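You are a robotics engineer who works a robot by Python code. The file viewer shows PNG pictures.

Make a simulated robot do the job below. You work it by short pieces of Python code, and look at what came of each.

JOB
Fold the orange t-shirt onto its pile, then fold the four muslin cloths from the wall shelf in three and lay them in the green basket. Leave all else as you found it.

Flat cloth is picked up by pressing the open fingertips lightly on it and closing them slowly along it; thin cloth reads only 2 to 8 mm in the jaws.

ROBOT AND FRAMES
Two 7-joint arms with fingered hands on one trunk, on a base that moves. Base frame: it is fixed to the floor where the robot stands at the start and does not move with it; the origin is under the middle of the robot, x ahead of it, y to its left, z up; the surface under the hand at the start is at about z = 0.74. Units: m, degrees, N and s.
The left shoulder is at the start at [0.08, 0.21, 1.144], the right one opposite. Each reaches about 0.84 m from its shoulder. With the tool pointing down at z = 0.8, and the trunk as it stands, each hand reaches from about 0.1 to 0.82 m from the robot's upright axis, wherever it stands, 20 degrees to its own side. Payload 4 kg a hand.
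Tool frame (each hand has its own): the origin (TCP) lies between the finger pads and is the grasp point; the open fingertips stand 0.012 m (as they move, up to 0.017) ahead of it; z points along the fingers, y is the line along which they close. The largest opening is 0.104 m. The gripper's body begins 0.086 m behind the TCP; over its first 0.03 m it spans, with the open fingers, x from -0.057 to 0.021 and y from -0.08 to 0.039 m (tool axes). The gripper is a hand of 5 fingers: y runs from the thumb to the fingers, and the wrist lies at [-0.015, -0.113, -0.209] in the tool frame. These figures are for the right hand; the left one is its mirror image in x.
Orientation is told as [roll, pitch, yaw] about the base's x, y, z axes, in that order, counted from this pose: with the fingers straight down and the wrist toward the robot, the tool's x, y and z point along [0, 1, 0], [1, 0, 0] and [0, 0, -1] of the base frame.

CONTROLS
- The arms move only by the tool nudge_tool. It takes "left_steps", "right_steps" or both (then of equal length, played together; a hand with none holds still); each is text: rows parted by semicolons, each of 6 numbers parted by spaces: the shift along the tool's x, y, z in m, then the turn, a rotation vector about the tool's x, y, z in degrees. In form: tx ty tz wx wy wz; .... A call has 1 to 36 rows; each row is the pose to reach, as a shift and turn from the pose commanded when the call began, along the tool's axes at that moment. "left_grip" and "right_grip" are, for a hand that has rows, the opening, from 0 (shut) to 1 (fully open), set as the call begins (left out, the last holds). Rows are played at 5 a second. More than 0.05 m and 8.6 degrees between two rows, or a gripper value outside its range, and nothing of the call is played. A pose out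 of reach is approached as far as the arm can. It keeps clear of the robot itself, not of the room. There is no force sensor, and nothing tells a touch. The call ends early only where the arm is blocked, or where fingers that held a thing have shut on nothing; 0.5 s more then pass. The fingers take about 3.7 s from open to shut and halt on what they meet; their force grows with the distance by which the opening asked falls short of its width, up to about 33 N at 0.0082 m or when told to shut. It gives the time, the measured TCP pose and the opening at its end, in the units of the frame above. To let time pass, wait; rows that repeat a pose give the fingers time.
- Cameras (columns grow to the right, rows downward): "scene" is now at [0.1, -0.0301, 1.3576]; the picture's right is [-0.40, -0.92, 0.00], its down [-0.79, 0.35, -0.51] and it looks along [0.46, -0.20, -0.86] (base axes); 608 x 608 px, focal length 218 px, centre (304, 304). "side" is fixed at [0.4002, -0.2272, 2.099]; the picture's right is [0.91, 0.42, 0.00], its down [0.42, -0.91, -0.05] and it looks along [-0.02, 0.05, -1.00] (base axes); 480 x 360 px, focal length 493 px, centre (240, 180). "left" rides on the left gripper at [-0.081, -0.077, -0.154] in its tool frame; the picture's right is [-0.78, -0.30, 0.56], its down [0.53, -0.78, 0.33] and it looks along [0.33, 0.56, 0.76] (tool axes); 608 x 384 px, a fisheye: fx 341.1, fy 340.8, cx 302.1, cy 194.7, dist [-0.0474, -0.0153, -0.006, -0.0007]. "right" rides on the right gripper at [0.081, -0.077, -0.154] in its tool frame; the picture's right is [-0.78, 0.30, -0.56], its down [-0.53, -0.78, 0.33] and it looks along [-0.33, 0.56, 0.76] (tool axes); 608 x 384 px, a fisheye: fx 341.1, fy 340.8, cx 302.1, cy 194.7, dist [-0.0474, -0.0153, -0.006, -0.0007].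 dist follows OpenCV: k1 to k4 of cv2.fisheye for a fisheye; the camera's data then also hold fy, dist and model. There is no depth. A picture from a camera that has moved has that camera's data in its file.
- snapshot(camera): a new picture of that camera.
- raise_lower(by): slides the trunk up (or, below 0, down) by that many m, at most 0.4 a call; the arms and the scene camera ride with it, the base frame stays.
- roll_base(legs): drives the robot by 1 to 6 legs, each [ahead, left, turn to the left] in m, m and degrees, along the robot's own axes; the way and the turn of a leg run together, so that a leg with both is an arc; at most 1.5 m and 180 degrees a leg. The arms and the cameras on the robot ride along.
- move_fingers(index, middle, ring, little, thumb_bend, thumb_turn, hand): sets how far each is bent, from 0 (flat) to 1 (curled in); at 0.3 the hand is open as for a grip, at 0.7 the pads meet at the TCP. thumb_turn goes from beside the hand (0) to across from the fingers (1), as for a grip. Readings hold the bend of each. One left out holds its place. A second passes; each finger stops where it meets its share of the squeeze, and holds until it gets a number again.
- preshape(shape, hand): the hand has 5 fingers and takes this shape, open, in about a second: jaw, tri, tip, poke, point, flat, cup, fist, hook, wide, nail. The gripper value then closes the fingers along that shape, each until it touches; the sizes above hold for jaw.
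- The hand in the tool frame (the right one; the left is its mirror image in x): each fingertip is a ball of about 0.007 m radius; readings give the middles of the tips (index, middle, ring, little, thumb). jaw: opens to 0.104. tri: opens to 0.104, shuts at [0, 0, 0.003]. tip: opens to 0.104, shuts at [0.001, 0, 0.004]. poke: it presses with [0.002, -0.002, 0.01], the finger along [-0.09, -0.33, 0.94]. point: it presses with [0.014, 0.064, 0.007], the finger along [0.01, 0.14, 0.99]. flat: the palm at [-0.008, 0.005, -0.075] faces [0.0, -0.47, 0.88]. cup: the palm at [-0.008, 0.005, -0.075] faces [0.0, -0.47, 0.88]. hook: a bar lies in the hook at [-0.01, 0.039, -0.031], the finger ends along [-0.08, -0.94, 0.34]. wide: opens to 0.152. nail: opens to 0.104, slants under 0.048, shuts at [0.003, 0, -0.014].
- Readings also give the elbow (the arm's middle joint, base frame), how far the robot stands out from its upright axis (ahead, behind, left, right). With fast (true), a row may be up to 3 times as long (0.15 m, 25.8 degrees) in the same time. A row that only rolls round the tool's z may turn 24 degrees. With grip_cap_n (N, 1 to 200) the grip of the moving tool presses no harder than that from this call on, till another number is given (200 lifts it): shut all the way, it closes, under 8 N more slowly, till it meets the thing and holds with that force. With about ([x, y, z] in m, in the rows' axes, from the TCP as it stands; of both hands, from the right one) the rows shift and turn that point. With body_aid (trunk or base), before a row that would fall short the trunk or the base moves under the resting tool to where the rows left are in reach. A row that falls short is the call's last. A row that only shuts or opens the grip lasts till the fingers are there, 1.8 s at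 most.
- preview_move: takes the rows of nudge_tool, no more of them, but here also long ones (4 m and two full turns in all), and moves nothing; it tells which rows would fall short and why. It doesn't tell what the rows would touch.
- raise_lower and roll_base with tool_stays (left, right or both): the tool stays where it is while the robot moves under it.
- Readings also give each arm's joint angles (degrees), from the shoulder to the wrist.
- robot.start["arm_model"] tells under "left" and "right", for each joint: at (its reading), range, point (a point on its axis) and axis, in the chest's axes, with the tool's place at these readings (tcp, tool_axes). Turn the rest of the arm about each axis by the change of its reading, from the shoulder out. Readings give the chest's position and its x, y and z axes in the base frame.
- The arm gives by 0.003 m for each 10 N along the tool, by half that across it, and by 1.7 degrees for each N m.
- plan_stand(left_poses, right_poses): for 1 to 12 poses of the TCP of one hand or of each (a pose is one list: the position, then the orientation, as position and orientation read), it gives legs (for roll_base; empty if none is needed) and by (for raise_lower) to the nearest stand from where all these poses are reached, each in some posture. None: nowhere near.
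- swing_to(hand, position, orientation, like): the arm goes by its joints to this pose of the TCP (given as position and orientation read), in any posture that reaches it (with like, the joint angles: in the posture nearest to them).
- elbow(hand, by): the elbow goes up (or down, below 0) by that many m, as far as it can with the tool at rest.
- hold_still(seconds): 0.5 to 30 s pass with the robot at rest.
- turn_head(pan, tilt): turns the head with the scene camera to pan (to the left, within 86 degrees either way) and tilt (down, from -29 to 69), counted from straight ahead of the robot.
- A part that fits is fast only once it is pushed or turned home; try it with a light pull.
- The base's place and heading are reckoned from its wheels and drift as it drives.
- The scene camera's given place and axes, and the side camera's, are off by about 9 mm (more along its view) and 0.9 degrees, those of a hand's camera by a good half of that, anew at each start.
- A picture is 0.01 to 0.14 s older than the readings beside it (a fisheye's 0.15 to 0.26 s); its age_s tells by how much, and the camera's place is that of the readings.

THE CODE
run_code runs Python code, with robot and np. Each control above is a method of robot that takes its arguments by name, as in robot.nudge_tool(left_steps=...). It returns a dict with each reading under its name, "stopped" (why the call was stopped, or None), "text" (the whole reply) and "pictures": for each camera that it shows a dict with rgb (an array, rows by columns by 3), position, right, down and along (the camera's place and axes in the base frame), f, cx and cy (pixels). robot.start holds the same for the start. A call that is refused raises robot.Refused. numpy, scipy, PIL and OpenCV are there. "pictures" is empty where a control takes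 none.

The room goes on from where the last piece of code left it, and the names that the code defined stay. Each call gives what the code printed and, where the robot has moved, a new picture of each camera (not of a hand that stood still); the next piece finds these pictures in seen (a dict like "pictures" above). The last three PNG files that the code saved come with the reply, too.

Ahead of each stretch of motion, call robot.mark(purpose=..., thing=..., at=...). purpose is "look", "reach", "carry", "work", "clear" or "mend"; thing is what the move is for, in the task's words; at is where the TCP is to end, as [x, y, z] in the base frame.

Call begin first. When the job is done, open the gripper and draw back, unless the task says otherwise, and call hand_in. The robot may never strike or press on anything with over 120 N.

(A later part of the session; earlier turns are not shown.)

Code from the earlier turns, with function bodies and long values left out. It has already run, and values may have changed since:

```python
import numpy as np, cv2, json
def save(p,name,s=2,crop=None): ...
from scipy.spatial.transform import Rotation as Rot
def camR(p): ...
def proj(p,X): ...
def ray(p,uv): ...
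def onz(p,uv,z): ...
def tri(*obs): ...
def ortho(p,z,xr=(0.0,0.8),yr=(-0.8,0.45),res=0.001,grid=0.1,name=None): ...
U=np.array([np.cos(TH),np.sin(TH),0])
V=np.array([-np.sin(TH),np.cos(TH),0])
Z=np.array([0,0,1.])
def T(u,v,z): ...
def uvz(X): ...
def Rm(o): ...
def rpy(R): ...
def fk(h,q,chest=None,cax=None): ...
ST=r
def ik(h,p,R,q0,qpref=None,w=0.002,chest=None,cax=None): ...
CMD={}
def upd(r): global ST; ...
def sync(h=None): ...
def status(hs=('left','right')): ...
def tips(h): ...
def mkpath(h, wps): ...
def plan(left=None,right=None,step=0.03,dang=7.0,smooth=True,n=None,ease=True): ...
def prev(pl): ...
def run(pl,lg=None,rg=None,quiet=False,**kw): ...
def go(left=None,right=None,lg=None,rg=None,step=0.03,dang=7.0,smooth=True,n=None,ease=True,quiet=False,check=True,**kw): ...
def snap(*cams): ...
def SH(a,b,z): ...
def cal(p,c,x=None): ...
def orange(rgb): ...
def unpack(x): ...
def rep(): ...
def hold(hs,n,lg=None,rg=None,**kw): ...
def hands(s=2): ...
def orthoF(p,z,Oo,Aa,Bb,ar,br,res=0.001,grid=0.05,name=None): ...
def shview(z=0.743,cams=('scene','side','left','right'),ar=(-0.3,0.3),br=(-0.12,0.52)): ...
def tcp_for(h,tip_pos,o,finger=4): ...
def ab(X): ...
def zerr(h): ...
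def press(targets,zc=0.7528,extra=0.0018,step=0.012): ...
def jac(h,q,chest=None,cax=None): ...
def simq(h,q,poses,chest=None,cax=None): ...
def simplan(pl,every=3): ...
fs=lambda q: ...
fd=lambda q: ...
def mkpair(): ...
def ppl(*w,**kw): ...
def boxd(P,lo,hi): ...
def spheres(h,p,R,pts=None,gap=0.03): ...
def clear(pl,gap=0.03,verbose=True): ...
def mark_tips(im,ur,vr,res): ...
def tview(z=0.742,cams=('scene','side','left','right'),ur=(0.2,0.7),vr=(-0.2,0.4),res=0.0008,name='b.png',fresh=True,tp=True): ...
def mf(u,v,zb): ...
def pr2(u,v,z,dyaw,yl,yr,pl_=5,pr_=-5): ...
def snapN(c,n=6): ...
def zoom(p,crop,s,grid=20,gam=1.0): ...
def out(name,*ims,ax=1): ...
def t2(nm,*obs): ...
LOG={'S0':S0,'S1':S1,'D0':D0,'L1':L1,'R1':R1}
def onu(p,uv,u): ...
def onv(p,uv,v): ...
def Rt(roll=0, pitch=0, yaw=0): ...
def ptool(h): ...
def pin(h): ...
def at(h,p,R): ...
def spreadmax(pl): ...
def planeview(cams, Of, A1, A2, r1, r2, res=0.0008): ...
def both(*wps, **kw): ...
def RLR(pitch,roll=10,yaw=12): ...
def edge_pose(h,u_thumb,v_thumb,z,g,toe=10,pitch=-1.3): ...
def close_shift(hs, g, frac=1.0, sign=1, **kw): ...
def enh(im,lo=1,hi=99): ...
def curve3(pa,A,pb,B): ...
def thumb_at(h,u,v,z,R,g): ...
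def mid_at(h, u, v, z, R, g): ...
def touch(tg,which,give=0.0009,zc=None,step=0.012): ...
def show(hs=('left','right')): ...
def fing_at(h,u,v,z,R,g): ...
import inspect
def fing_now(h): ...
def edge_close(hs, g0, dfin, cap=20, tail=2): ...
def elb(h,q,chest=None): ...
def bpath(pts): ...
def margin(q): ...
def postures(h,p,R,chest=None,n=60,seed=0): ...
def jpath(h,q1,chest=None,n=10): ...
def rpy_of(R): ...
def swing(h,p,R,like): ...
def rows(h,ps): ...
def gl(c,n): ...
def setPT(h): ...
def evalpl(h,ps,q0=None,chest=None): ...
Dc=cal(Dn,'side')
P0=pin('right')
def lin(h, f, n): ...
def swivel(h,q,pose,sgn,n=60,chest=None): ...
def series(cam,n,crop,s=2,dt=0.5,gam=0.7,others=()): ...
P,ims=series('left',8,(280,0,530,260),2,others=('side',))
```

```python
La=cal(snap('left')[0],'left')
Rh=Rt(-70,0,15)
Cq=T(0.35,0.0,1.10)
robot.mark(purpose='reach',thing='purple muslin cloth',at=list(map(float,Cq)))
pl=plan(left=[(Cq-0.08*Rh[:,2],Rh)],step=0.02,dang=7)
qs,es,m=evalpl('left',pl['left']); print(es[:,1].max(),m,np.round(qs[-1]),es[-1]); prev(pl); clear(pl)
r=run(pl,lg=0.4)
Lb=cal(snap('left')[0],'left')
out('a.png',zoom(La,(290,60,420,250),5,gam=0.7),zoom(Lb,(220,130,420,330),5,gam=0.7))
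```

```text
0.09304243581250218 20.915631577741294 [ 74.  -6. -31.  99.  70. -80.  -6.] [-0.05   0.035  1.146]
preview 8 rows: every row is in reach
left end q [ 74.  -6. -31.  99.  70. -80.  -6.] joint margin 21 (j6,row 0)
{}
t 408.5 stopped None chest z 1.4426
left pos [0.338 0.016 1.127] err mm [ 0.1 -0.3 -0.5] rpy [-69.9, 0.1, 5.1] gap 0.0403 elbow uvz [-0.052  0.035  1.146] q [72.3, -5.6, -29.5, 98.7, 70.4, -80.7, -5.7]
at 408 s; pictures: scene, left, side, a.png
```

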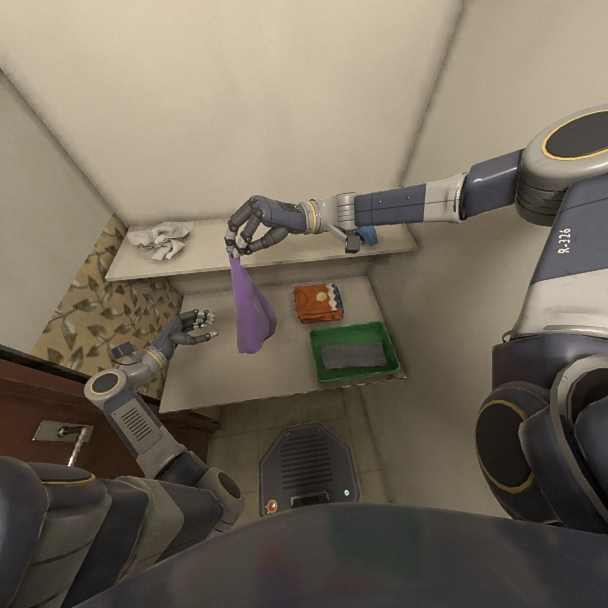

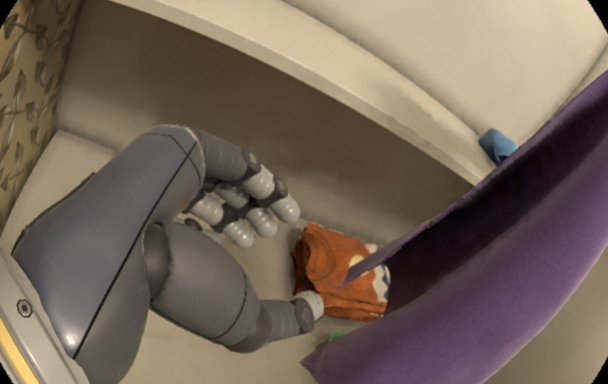

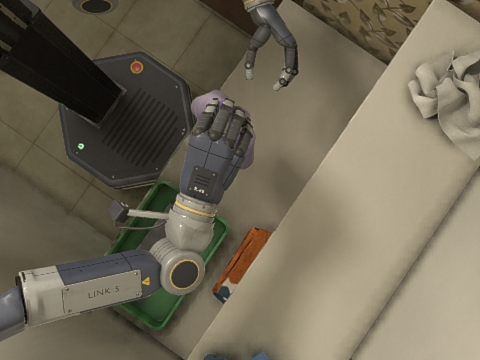

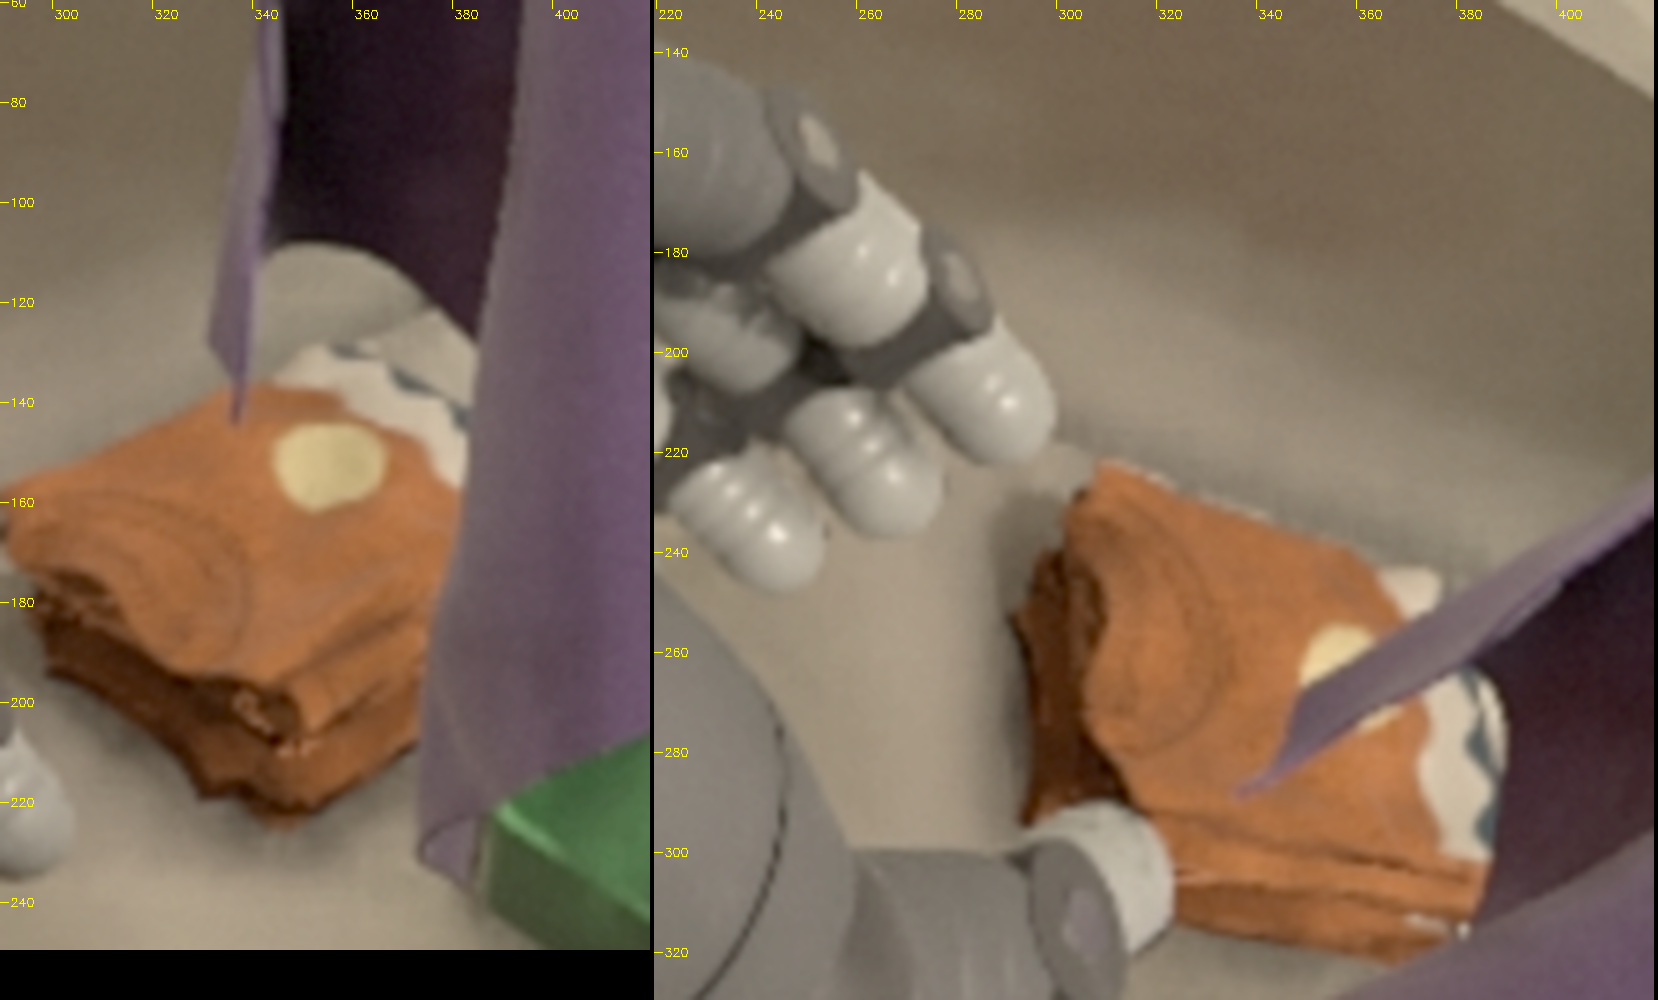

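```python
t2('C4',(La,(336.5,144)),(Lb,(335.5,289)))
t2('hem',(La,(331.5,127)),(Lb,(348.5,267)))
t2('C3',(La,(384,238)),(Lb,(301,362)))
t2('lobe top',(La,(352,108)),(Lb,(385,264)))
print(uvz(La['position']),uvz(Lb['position']))
for d in (0.24,0.26,0.28,0.30,0.32):
    X=onu(Lb,(335.5,289),0.36); dirn=(X-Lb['position']); dirn/=np.linalg.norm(dirn)
    X=Lb['position']+d*dirn; print(d,uvz(X),round(np.linalg.norm(X-P0),3),proj(La,X),proj(Dc,X))
```

```text
C4 [ 0.353 -0.002  1.079] [2.5 2.5]
hem [ 0.383 -0.026  1.073] [2. 2.]
C3 [ 0.324 -0.04   0.967] [5.1 5.1]
lobe top [ 0.397 -0.072  1.074] [1.3 1.3]
[0.195 0.156 1.216] [0.233 0.162 1.259]
0.24 [0.341 0.019 1.099] 0.285 [325.611 138.741] [251.423 107.419]
0.26 [0.349 0.007 1.085] 0.296 [329.129 144.247] [251.646 115.758]
0.28 [ 0.358 -0.005  1.072] 0.308 [332.132 148.969] [251.864 123.894]
0.3 [ 0.367 -0.017  1.059] 0.32 [334.724 153.061] [252.076 131.836]
0.32 [ 0.376 -0.029  1.045] 0.334 [336.983 156.639] [252.283 139.589]
at 408 s; pictures: none, as the robot has not moved
```

```python
Rh=Rt(-72,0,12)
tg=T(0.368,-0.016,1.095)
ad=np.cos(np.radians(-48))*U+np.sin(np.radians(-48))*V
pl=plan(left=[(tg-0.045*ad+0.008*Z,Rh),(tg-0.002*Rh[:,2],Rh)],step=0.016)
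prev(pl); clear(pl)
r=run(pl); show(('left',))
Lb=cal(snap('left')[0],'left')
out('a.png',zoom(Lb,(190,130,430,350),4,gam=0.7))
```

```text
preview 8 rows: every row is in reach
left end q [ 66.  -7. -41.  91.  72. -64.  -8.] joint margin 35 (j1,row 0)
{}
t 410.4 stopped None chest z 1.4426
left pos [ 0.36  -0.077  1.095] err mm [-0.1 -0.8 -0.4] rpy [-72.1, 0.0, 2.2] gap 0.0403 elbow uvz [-0.062  0.036  1.147] q [64.3, -7.0, -39.5, 91.5, 71.8, -63.9, -8.5]
left gap 0.0403 zerr -0.0004 [[0.3961, -0.0154, 1.0995], [0.3951, -0.0095, 1.0832], [0.3932, -0.0011, 1.0687], [0.3914, 0.0157, 1.0573], [0.3415, -0.023, 1.0942]]
at 411 s; pictures: scene, left, side, a.png
```

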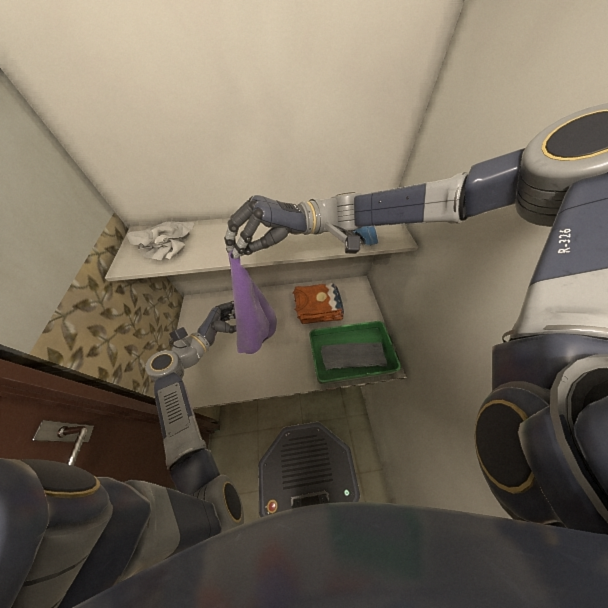

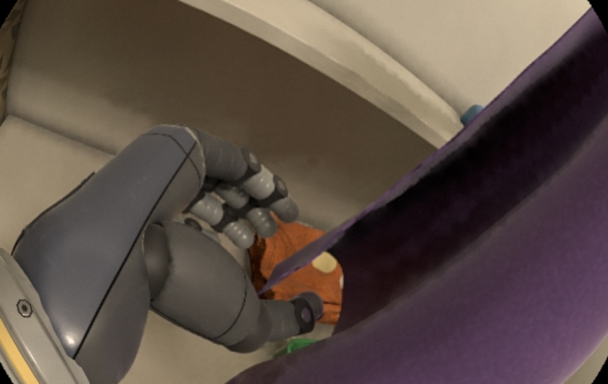

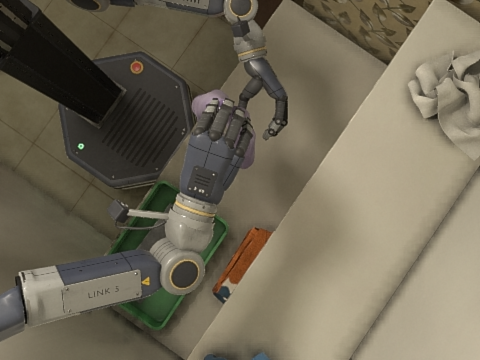

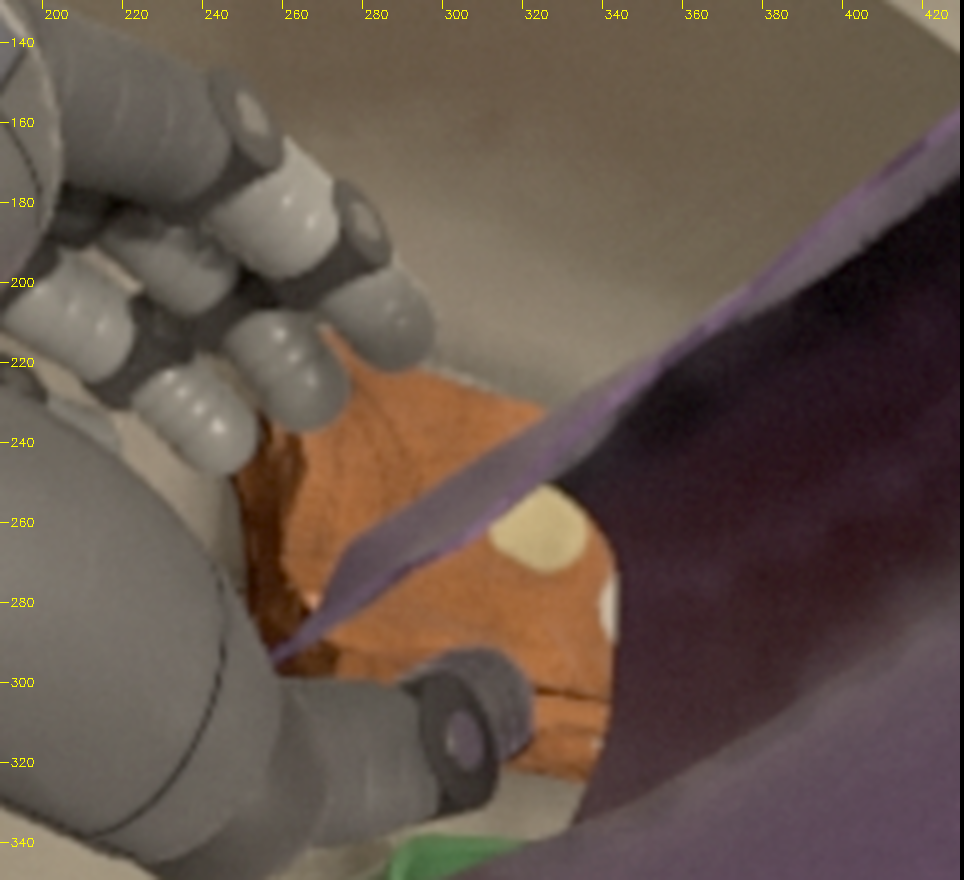

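```python
X=t2('C4',(La,(336.5,144)),(Lb,(256,296)))
Y=t2('hem',(La,(331.5,127)),(Lb,(276,265)))
p,R=CMD['left']
print(X if X is None else R.T@(X-p), Y if Y is None else R.T@(Y-p))
```

```text
C4 [0.351 0.    1.082] [1.7 1.7]
hem [ 0.373 -0.015  1.083] [2.4 2.4]
[ 0.018 -0.014 -0.012] [0.012 0.005 0.006]
at 411 s; pictures: none, as the robot has not moved
```

```python
p,R=CMD['left']; q=p-0.005*R[:,0]+0.002*R[:,2]
r=run({'left':[(q,R)]*10},lg=0,grip_cap_n=15); show(('left',))
Lb=cal(snap('left')[0],'left')
out('a.png',zoom(Lb,(190,130,430,350),4,gam=0.7))
```

```text
t 415.3 stopped None chest z 1.4426
left pos [ 0.36  -0.08   1.099] err mm [-0.1 -0.7 -0.4] rpy [-72.1, 0.0, 2.3] gap 0.0 elbow uvz [-0.063  0.035  1.147] q [63.9, -7.2, -39.9, 92.3, 71.2, -63.4, -7.6]
left gap 0.0 zerr -0.0004 [[0.3745, -0.0236, 1.1023], [0.3724, -0.0182, 1.0878], [0.3654, -0.0108, 1.074], [0.3652, 0.006, 1.0625], [0.3609, -0.023, 1.0968]]
at 416 s; pictures: scene, left, side, a.png
```

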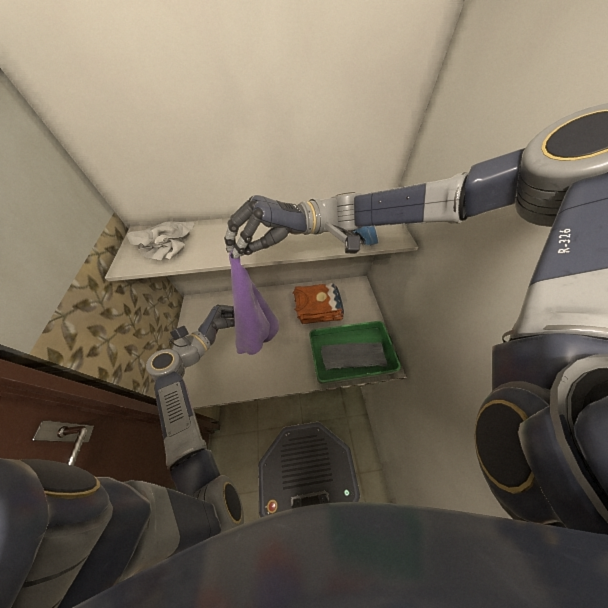

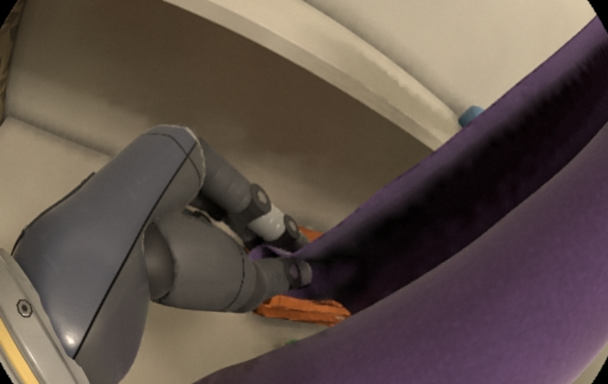

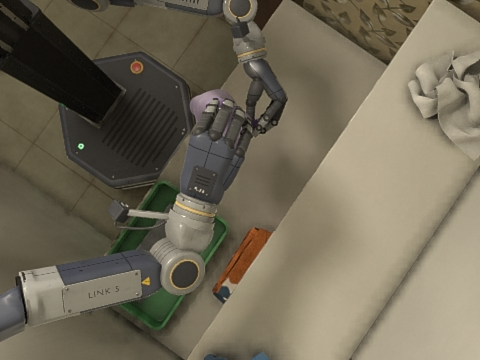

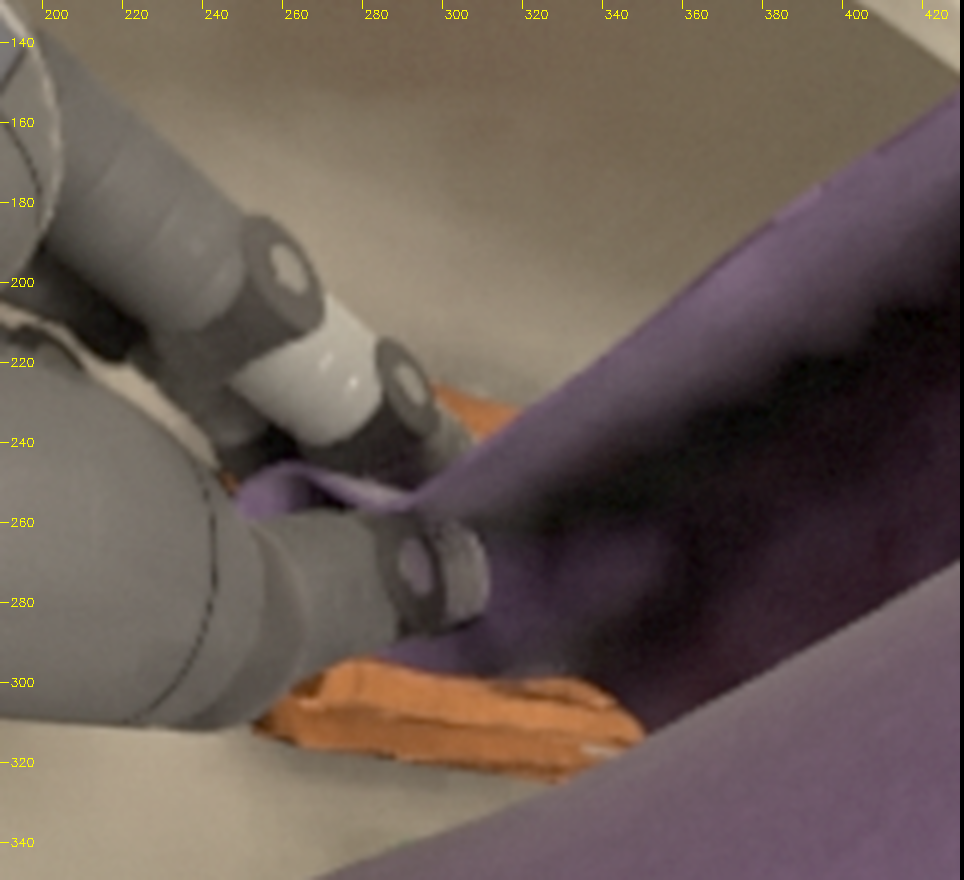

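```python
setPT('left')
print(uvz(pin('left')),uvz(pin('right')),np.linalg.norm(pin('left')-pin('right')))
def pairpath(keys,n):
    # keys: (mid point, unit vector right->left, spacing, RL, RR); splined, hands stay 'spacing' apart
    from scipy.interpolate import PchipInterpolator
    from scipy.spatial.transform import RotationSpline
    t=np.array([k[0] for k in keys],float)
    M=PchipInterpolator(t,np.array([k[1] for k in keys])); Dd=PchipInterpolator(t,np.array([k[2]/np.linalg.norm(k[2]) for k in keys])); Sp=PchipInterpolator(t,[k[3] for k in keys])
    SL=RotationSpline(t,Rot.from_matrix([k[4] for k in keys])); SR=RotationSpline(t,Rot.from_matrix([k[5] for k in keys]))
    o_={'left':[],'right':[]}
    for i in range(1,n+1):
        s=i/n; s=0.6*s+0.4*(3*s*s-2*s**3); x=t[0]+s*(t[-1]-t[0])
        d=Dd(x); d=d/np.linalg.norm(d)*Sp(x)/2
        o_['left'].append(at('left',M(x)+d,SL(x).as_matrix())); o_['right'].append(at('right',M(x)-d,SR(x).as_matrix()))
    return o_
def key0():
    a_,b_=pin('left'),pin('right'); return (0,(a_+b_)/2,a_-b_,np.linalg.norm(a_-b_),CMD['left'][1],CMD['right'][1])
def maxstep(pl):
    o_=[]
    for h,ps in pl.items():
        q=[CMD[h]]+list(ps)
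        o_.append((round(max(np.linalg.norm(q[i+1][0]-q[i][0]) for i in range(len(ps))),3),round(max(np.degrees(Rot.from_matrix(q[i][1].T@q[i+1][1]).magnitude()) for i in range(len(ps))),1)))
    return o_
best=[]
for vR_ in (-0.06,-0.02):
 for uH in (0.19,0.26):
  for yw in (70,85,100):
   for pt in (-30,-45,-60):
    RR_=Rt(0,pt,yw); RL_=Rt(-35,-15,-5)
    ks=[key0(),(0.5,T(0.31,vR_+0.09,1.22),0.7*V-0.7*Z,0.272,Rt(-55,-6,5),Rt(3,(pt-60)/2,(yw+100)/2)),(1,T(uH,vR_+0.137,1.20),V,0.274,RL_,RR_)]
    pp=pairpath(ks,14)
    qs,es,m=evalpl('right',pp['right'])
    ch2=np.array(ST['chest position'])-0.22*Z
    ps2=[at('right',T(0.203+0.21*np.cos(a_),vR_,0.742+0.21*np.sin(a_)),RR_) for a_ in np.radians(np.linspace(92,22,10))]
    qs2,es2,m2=evalpl('right',ps2,qs[-1],ch2)
    best.append((round(min(es[:,1].min(),es2[:,1].min()),3),round(es[:,1].min(),3),round(min(m,m2)),vR_,uH,yw,pt,np.round(qs[-1]),np.round(qs2[-1])))
best.sort(key=lambda x:-x[0])
for x in best: print(x)
```

```text
[ 0.367 -0.022  1.096] [ 0.33  -0.05   1.375] 0.28292770015324903
(np.float64(-0.472), np.float64(-0.472), 3, -0.02, 0.19, 100, -30, array([  20.,  100., -126.,  109.,   45.,   18.,   37.]), array([  13.,   78., -144.,   50.,   36.,   54.,   47.]))
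(np.float64(-0.472), np.float64(-0.472), 3, -0.02, 0.26, 100, -30, array([  15.,  105., -131.,   95.,   41.,   32.,   47.]), array([  12.,   78., -144.,   50.,   37.,   54.,   47.]))
(np.float64(-0.488), np.float64(-0.473), 8, -0.02, 0.26, 100, -45, array([  21.,   92., -130.,   91.,   42.,   43.,   36.]), array([  14.,   66., -139.,   36.,   38.,   70.,   43.]))
(np.float64(-0.488), np.float64(-0.476), 5, -0.02, 0.26, 100, -60, array([  23.,   80., -130.,   83.,   41.,   56.,   30.]), array([   4.,   51., -130.,    7.,   42.,   93.,   47.]))
(np.float64(-0.49), np.float64(-0.49), 8, -0.02, 0.19, 100, -45, array([  26.,   88., -128.,  105.,   44.,   32.,   25.]), array([  14.,   66., -139.,   36.,   38.,   70.,   43.]))
(np.float64(-0.491), np.float64(-0.478), 2, -0.06, 0.26, 100, -30, array([  21.,  106., -133.,   98.,   38.,   36.,   46.]), array([  18.,   79., -145.,   53.,   34.,   56.,   45.]))
(np.float64(-0.492), np.float64(-0.486), 2, -0.06, 0.19, 100, -30, array([  26.,  103., -129.,  112.,   42.,   23.,   37.]), array([  18.,   79., -145.,   53.,   34.,   56.,   45.]))
(np.float64(-0.496), np.float64(-0.496), 5, -0.02, 0.19, 100, -60, array([  28.,   77., -131.,   97.,   42.,   48.,   20.]), array([   4.,   51., -130.,    7.,   42.,   93.,   47.]))
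(np.float64(-0.512), np.float64(-0.493), 7, -0.06, 0.26, 100, -45, array([  27.,   94., -132.,   93.,   39.,   47.,   37.]), array([  19.,   67., -140.,   39.,   35.,   73.,   42.]))
(np.float64(-0.514), np.float64(-0.503), 6, -0.06, 0.26, 100, -60, array([  29.,   81., -133.,   85.,   39.,   60.,   31.]), array([  11.,   52., -132.,   12.,   39.,   95.,   45.]))
(np.float64(-0.516), np.float64(-0.516), 7, -0.06, 0.19, 100, -45, array([  32.,   91., -132.,  107.,   41.,   37.,   27.]), array([  19.,   67., -140.,   39.,   35.,   73.,   42.]))
(np.float64(-0.522), np.float64(-0.521), 8, -0.02, 0.19, 85, -30, array([  34.,   74., -110.,  119.,   48.,  -15.,   19.]), array([  20.,   78., -139.,   66.,   48.,   35.,   35.]))
(np.float64(-0.523), np.float64(-0.523), 6, -0.06, 0.19, 100, -60, array([  34.,   79., -135.,   99.,   38.,   53.,   22.]), array([  11.,   52., -132.,   12.,   40.,   95.,   45.]))
(np.float64(-0.524), np.float64(-0.488), 3, -0.02, 0.26, 85, -30, array([  25.,   93., -119.,  107.,   54.,    6.,   30.]), array([  17.,   81., -144.,   66.,   57.,   38.,   31.]))
(np.float64(-0.526), np.float64(-0.515), 8, -0.02, 0.26, 85, -60, array([  33.,   72., -127.,   96.,   51.,   40.,   12.]), array([  21.,   56., -131.,   40.,   46.,   70.,   29.]))
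(np.float64(-0.529), np.float64(-0.529), 15, -0.02, 0.26, 70, -30, array([  36.,   59., -100.,  115.,   38.,  -30.,   21.]), array([  35.,   64., -120.,   77.,   43.,   10.,   22.]))
(np.float64(-0.532), np.float64(-0.532), 15, -0.02, 0.19, 70, -30, array([  41.,   45., -106.,  126.,   23.,  -41.,   23.]), array([  34.,   64., -120.,   77.,   45.,   10.,   21.]))
(np.float64(-0.535), np.float64(-0.535), 8, -0.02, 0.19, 85, -60, array([  40.,   65., -130.,  107.,   51.,   33.,   -1.]), array([  21.,   56., -131.,   40.,   46.,   70.,   29.]))
(np.float64(-0.539), np.float64(-0.515), 10, -0.02, 0.26, 85, -45, array([  32.,   81., -122.,  103.,   54.,   21.,   16.]), array([  23.,   68., -137.,   56.,   49.,   52.,   28.]))
(np.float64(-0.54), np.float64(-0.54), 1, -0.02, 0.26, 70, -60, array([  46.,   55., -123.,  105.,   61.,   24.,  -15.]), array([  32.,   51., -126.,   56.,   52.,   56.,   11.]))
(np.float64(-0.542), np.float64(-0.542), 11, -0.02, 0.19, 85, -45, array([  41.,   68., -120.,  116.,   55.,    7.,    1.]), array([  24.,   67., -136.,   56.,   47.,   51.,   29.]))
(np.float64(-0.542), np.float64(-0.542), 4, -0.02, 0.26, 70, -45, array([  50.,   44., -108.,  113.,   51.,  -13.,  -10.]), array([  37.,   57., -123.,   69.,   46.,   31.,   14.]))
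(np.float64(-0.545), np.float64(-0.545), 4, -0.02, 0.19, 70, -45, array([  70.,   32., -127.,  123.,   37.,  -20.,  -11.]), array([  37.,   57., -123.,   69.,   47.,   31.,   14.]))
(np.float64(-0.549), np.float64(-0.549), 1, -0.02, 0.19, 70, -60, array([  60.,   46., -135.,  115.,   60.,   19.,  -29.]), array([  32.,   51., -127.,   56.,   52.,   56.,   11.]))
(np.float64(-0.55), np.float64(-0.54), 3, -0.06, 0.26, 85, -60, array([  39.,   76., -131.,   97.,   47.,   45.,   15.]), array([  27.,   57., -134.,   41.,   44.,   74.,   29.]))
(np.float64(-0.555), np.float64(-0.552), 5, -0.06, 0.19, 85, -30, array([  41.,   82., -117.,  123.,   51.,   -6.,   18.]), array([  25.,   80., -142.,   68.,   46.,   38.,   34.]))
(np.float64(-0.556), np.float64(-0.51), 3, -0.06, 0.26, 85, -30, array([  31.,   98., -123.,  109.,   52.,   13.,   31.]), array([  24.,   81., -144.,   68.,   51.,   40.,   32.]))
(np.float64(-0.561), np.float64(-0.561), 3, -0.06, 0.19, 85, -60, array([  46.,   71., -135.,  109.,   47.,   39.,    4.]), array([  27.,   57., -134.,   41.,   44.,   74.,   29.]))
(np.float64(-0.561), np.float64(-0.561), 13, -0.06, 0.26, 70, -30, array([  45.,   64., -105.,  119.,   45.,  -24.,   16.]), array([  39.,   69., -126.,   79.,   47.,   15.,   21.]))
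(np.float64(-0.561), np.float64(-0.537), 8, -0.06, 0.26, 85, -45, array([  37.,   86., -127.,  105.,   51.,   28.,   20.]), array([  29.,   69., -139.,   58.,   45.,   55.,   29.]))
(np.float64(-0.567), np.float64(-0.567), 9, -0.06, 0.19, 85, -45, array([  46.,   77., -127.,  118.,   52.,   17.,    6.]), array([  29.,   69., -138.,   58.,   44.,   54.,   30.]))
(np.float64(-0.568), np.float64(-0.568), -3, -0.06, 0.26, 70, -60, array([  51.,   62., -129.,  107.,   57.,   30.,   -8.]), array([  38.,   53., -131.,   57.,   50.,   59.,   13.]))
(np.float64(-0.571), np.float64(-0.571), 13, -0.06, 0.19, 70, -30, array([  54.,   50., -112.,  130.,   31.,  -36.,   17.]), array([  39.,   69., -127.,   79.,   49.,   16.,   19.]))
(np.float64(-0.573), np.float64(-0.573), 3, -0.06, 0.26, 70, -45, array([  55.,   57., -116.,  116.,   59.,   -2.,  -10.]), array([  40.,   63., -131.,   71.,   53.,   38.,   12.]))
(np.float64(-0.58), np.float64(-0.58), -3, -0.06, 0.19, 70, -60, array([  63.,   56., -139.,  117.,   56.,   26.,  -21.]), array([  38.,   53., -131.,   57.,   50.,   59.,   13.]))
(np.float64(-0.582), np.float64(-0.582), 3, -0.06, 0.19, 70, -45, array([  75.,   44., -130.,  126.,   49.,  -12.,  -17.]), array([  41.,   62., -130.,   71.,   51.,   37.,   13.]))
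at 416 s; pictures: none, as the robot has not moved
```

```python
RR_=Rt(0,-50,98); RL_=Rt(-14,-15,-8)
ks=[key0(),(0.5,T(0.35,0.06,1.25),0.72*V-0.69*Z,0.272,Rt(-45,-6,3),Rt(3,-56,99)),(1,T(0.35,0.117,1.25),V,0.274,RL_,RR_)]
pl=pairpath(ks,18); print(maxstep(pl)); prev(pl); clear(pl)
qs,es,m=evalpl('right',pl['right']); print(es[:,1].min(),m)
qsL,esL,mL=evalpl('left',pl['left']); print(esL[:,1].max(),mL,np.round(qsL[-1]))
sw=swivel('right',qs[-1],pl['right'][-1],-1,48)
for q in sw[::4]: print(np.round(q),elb('right',q))
ch2=np.array(ST['chest position'])-0.22*Z
for k in (24,32,40):
  for RRx in (Rt(0,-50,98),Rt(0,-30,90),Rt(0,-30,75)):
    ps2=[at('right',T(0.35-0.04*i,-0.02,1.03-0.015*i),RRx) for i in range(1,5)]+[at('right',T(0.203+0.21*np.cos(a_),-0.02,0.742+0.21*np.sin(a_)),RRx) for a_ in np.radians(np.linspace(92,22,10))]
    qs2,es2,m2=evalpl('right',ps2,sw[k],ch2); print(k,round(es2[:,1].min(),3),round(m2),np.round(qs2[4]),np.round(qs2[-1]))
```

```text
[(np.float64(0.023), np.float64(4.1)), (np.float64(0.012), np.float64(0.9))]
preview 18 rows: every row is in reach
left end q [ 73.  39. -31. 102.  65. -92. -17.] joint margin 23 (j6,row 17)
right end q [  17.   95. -128.   74.   42.   55.   48.] joint margin 19 (j3,row 17)
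{'Lwall': (-0.007, 'left', 'wrist', 14)}
-0.47398134232651157 18.507755705371665
0.24879655887031624 22.75583257504657 [ 73.  39. -31. 102.  65. -92. -17.]
[  18.   93. -126.   74.   38.   54.   50.] [ 0.25  -0.455  1.469]
[  23.   86. -115.   74.   21.   50.   59.] [ 0.241 -0.477  1.428]
[  25.   78. -104.   74.    4.   48.   70.] [ 0.229 -0.488  1.386]
[ 27.  70. -94.  74. -14.  49.  80.] [ 0.215 -0.489  1.344]
[ 26.  62. -84.  74. -31.  52.  90.] [ 0.199 -0.48   1.301]
[ 24.  54. -71.  74. -47.  57.  98.] [ 0.181 -0.46   1.261]
[ 19.  46. -57.  74. -61.  64. 104.] [ 0.163 -0.43   1.228]
[ 12.  40. -41.  74. -73.  71. 107.] [ 0.147 -0.394  1.204]
[  2.  36. -23.  74. -83.  78. 109.] [ 0.135 -0.357  1.19 ]
[ -9.  35.  -5.  74. -92.  85. 109.] [ 0.125 -0.32   1.185]
[ -21.   35.   13.   74. -100.   92.  109.] [ 0.117 -0.284  1.186]
[ -32.   38.   31.   74. -110.   98.  107.] [ 0.112 -0.246  1.195]
24 -0.427 28 [  44.   -8.  -48.  106. -100.   87.  101.] [ 15.  38. -44.  33. -59.  78.  66.]
24 -0.483 23 [  65.   35. -105.  120. -111.   47.  145.] [ 30.  40. -71.  61. -73.  52.  94.]
24 -0.488 -2 [  73.   33. -120.  127. -144.   40.  173.] [ 41.  39. -86.  74. -78.  31. 109.]
32 -0.342 31 [ 17.  -6. -24. 106. -97.  83. 102.] [  7.  36. -21.  33. -77.  83.  68.]
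32 -0.353 24 [  21.   -3.  -37.  120. -124.   80.  126.] [ 14.  29. -33.  61. -98.  67.  96.]
32 -0.35 17 [  17.  -15.  -37.  127. -140.   68.  131.] [  18.   19.  -35.   74. -108.   53.  107.]
40 -0.349 23 [-24.  -5.  15. 106. -94.  79. 102.] [  -7.   35.   20.   33. -106.   91.   68.]
40 -0.343 22 [ -23.   -2.    5.  120. -123.   79.  127.] [ -12.   26.   12.   61. -118.   78.   91.]
40 -0.378 17 [ -30.  -12.    3.  127. -139.   61.  141.] [ -19.   17.   15.   74. -120.   63.  102.]
at 418 s; pictures: scene, side
```

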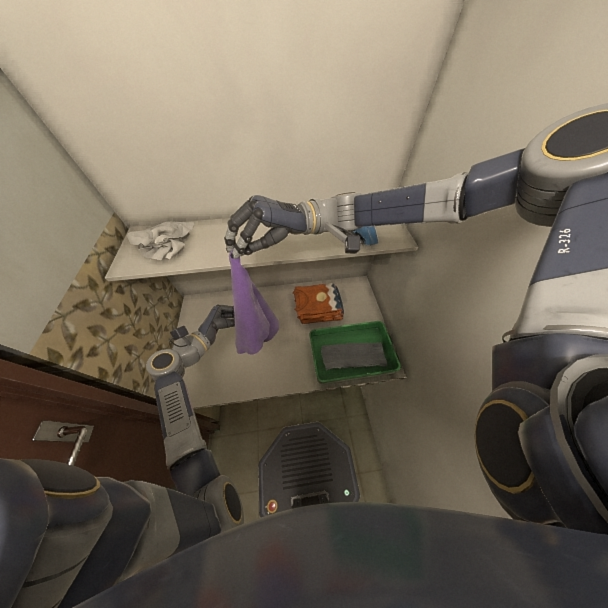

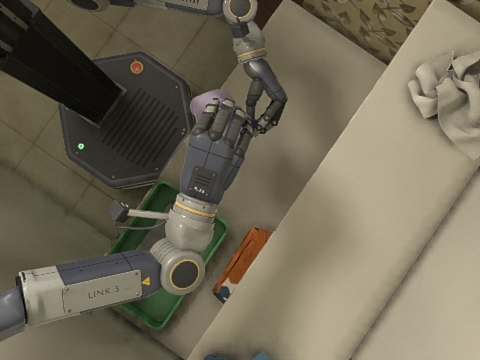

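```python
RR_=Rt(0,-45,96); RL_=Rt(-10,-18,-4)
ks=[key0(),(0.5,T(0.37,0.035,1.24),0.72*V-0.69*Z,0.272,Rt(-40,-8,6),Rt(3,-54,98)),(1,T(0.39,0.082,1.23),V,0.274,RL_,RR_)]
pl=pairpath(ks,17); print(maxstep(pl)); prev(pl); c=clear(pl)
qs,es,m=evalpl('right',pl['right']); print(es[:,1].min(),m)
sw=swivel('right',qs[-1],pl['right'][-1],-1,44); ee=np.array([elb('right',q) for q in sw]); print(ee[:,1].min(),ee[::4])
if c>0.025 and m>10:
    robot.mark(purpose='work',thing='purple muslin cloth',at=list(map(float,pl['right'][-1][0])))
    r=run(pl); hands()
```

```text
[(np.float64(0.021), np.float64(4.5)), (np.float64(0.014), np.float64(1.4))]
preview 17 rows: every row is in reach
left end q [ 68.  33. -36. 107.  52. -82. -13.] joint margin 33 (j6,row 16)
right end q [  17.   95. -132.   67.   39.   58.   53.] joint margin 15 (j3,row 16)
{}
-0.4748154038381763 14.871841771975085
-0.4929509810529169 [[ 0.249 -0.455  1.474]
 [ 0.24  -0.478  1.436]
 [ 0.229 -0.49   1.395]
 [ 0.216 -0.492  1.353]
 [ 0.202 -0.484  1.311]
 [ 0.187 -0.464  1.271]
 [ 0.173 -0.434  1.239]
 [ 0.161 -0.398  1.216]
 [ 0.152 -0.361  1.203]
 [ 0.145 -0.323  1.198]
 [ 0.141 -0.285  1.201]]
t 424.7 stopped None chest z 1.4428
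left pos [0.421 0.149 1.235] err mm [ 0.2  0.6 -0.7] rpy [-10.1, -17.9, -13.8] gap 0.0 elbow uvz [0.013 0.224 1.184] q [70.2, 33.5, -38.5, 107.1, 53.2, -80.7, -11.9]
right pos [ 0.37  -0.122  1.234] err mm [-0.4 -1.2 -0.2] rpy [-0.5, -44.8, 86.5] gap 0.0 elbow uvz [ 0.244 -0.465  1.467] q [20.6, 92.4, -125.9, 68.2, 30.5, 55.6, 56.2]
at 425 s; pictures: scene, right, left, side, a.png
```

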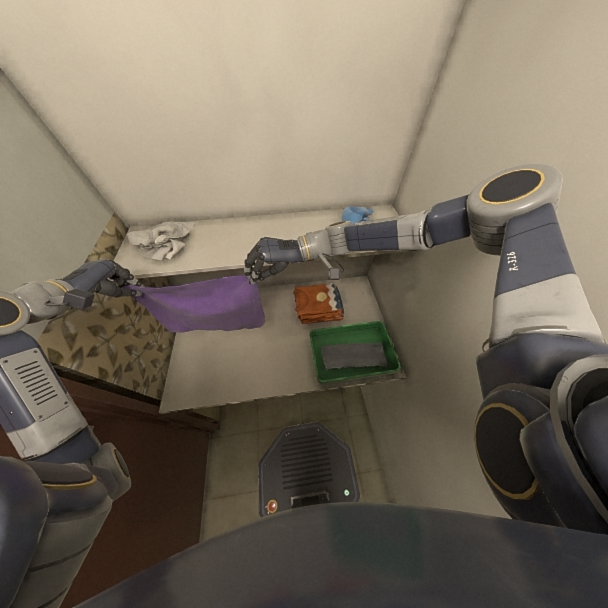

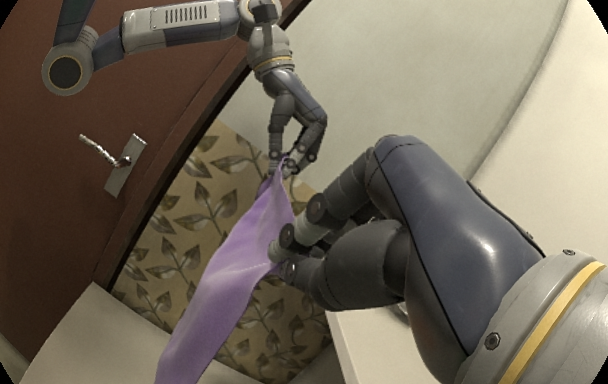

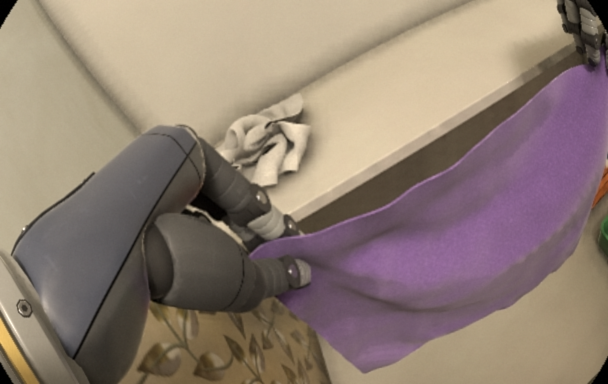

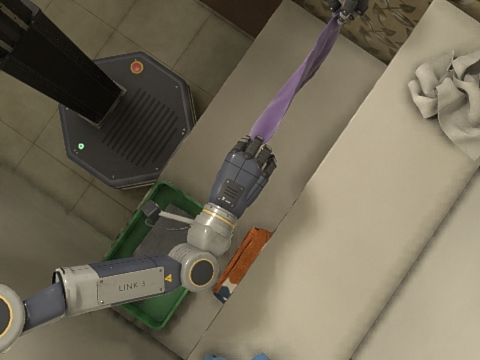

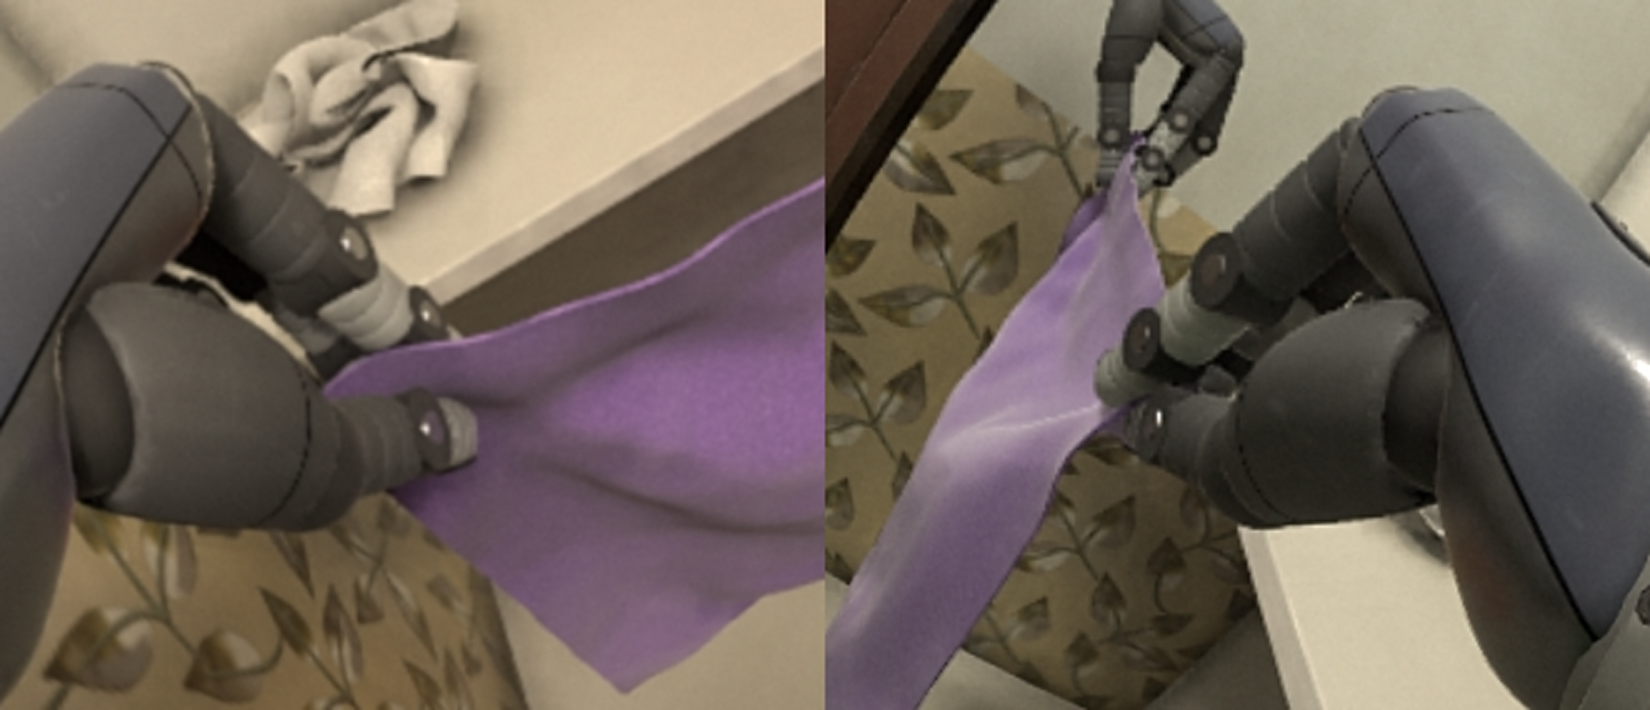

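```python
LOG['L2']=cal(snap('left')[0],'left')
r=robot.elbow(hand='right',by=-0.255); upd(r); status(('right',))
Sc=cal(snap('scene')[0],'scene'); Lb=cal(snap('left')[0],'left')
out('a.png',zoom(Sc,(115,255,285,350),6,gam=0.8),zoom(Lb,(330,200,608,384),3,gam=0.8))
```

```text
t 430.1 stopped None chest z 1.4428
right pos [ 0.371 -0.122  1.234] err mm [-0.1 -1.2  0.4] rpy [-0.5, -44.8, 86.5] gap 0.0 elbow uvz [ 0.157 -0.398  1.214] q [12.5, 43.3, -36.2, 68.1, -77.3, 76.8, 106.0]
at 431 s; pictures: scene, side, a.png
```

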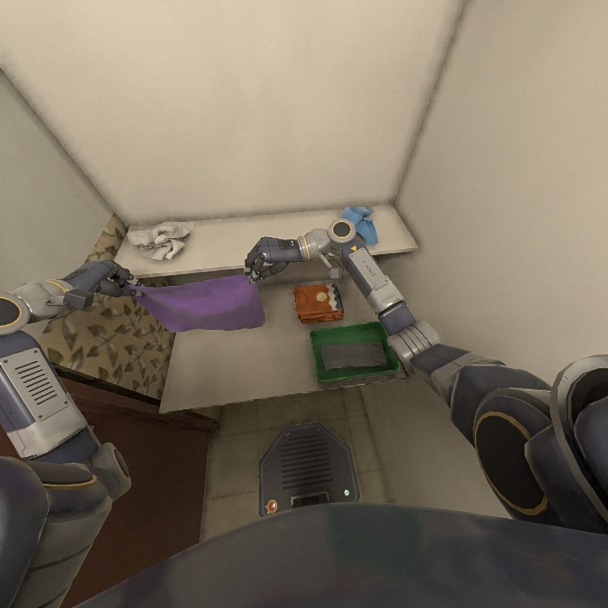

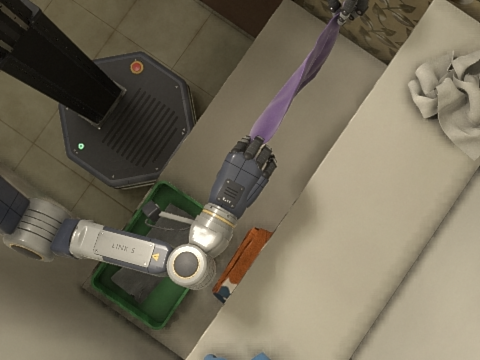

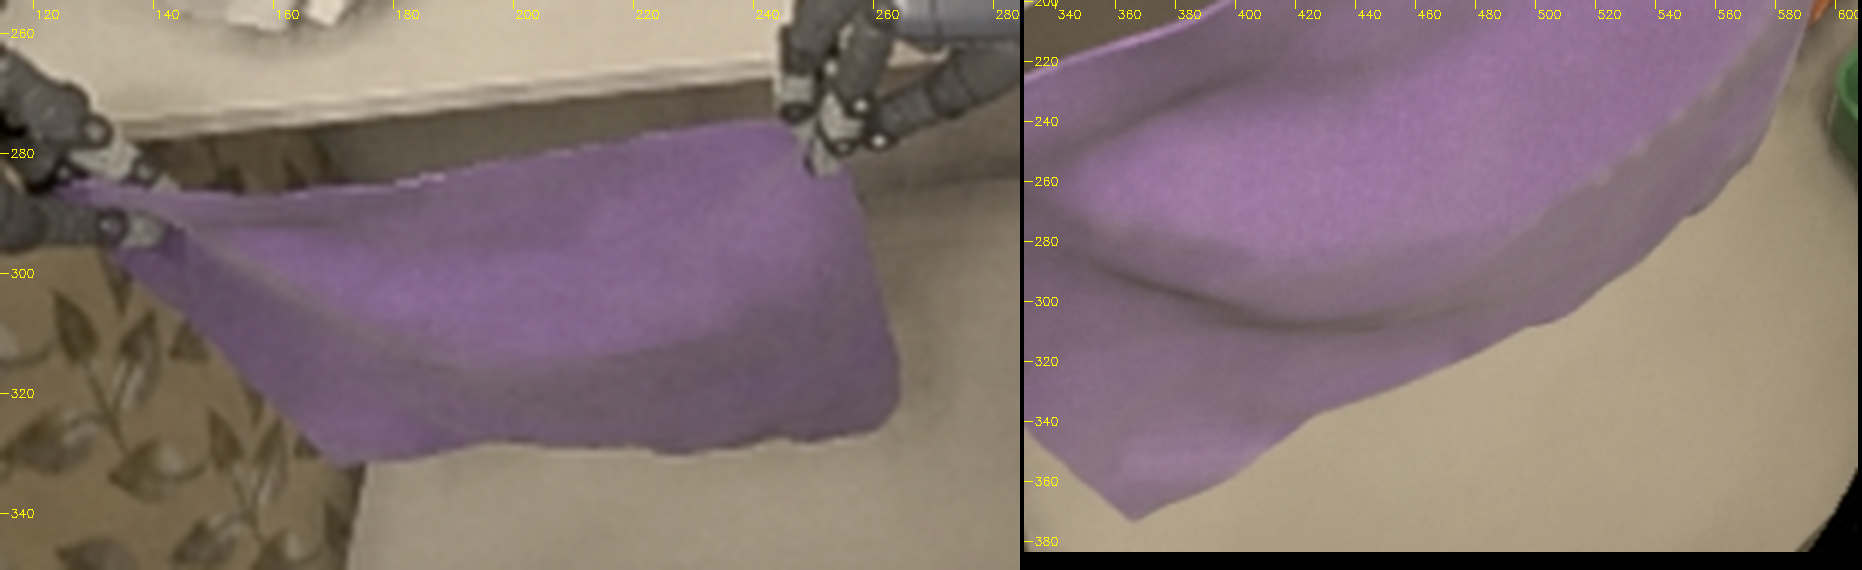

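```python
Rb=cal(snap('right')[0],'right'); Dc=cal(snap('side')[0],'side')
t2('C3',(Sc,(170,332)),(Lb,(366,373)))
t2('right',(Sc,(261,326)),(Lb,(572,254)))
out('a.png',zoom(Rb,(110,200,340,384),4,gam=0.8),zoom(Dc,(215,90,305,200),7,gam=0.8))
out('b.png',zoom(Lb,(480,40,608,320),4,gam=0.7))
```

```text
C3 [0.396 0.256 1.008] [0.3 0.3]
right [ 0.388 -0.038  0.977] [3.3 3.3]
at 433 s; pictures: a.png, b.png
```

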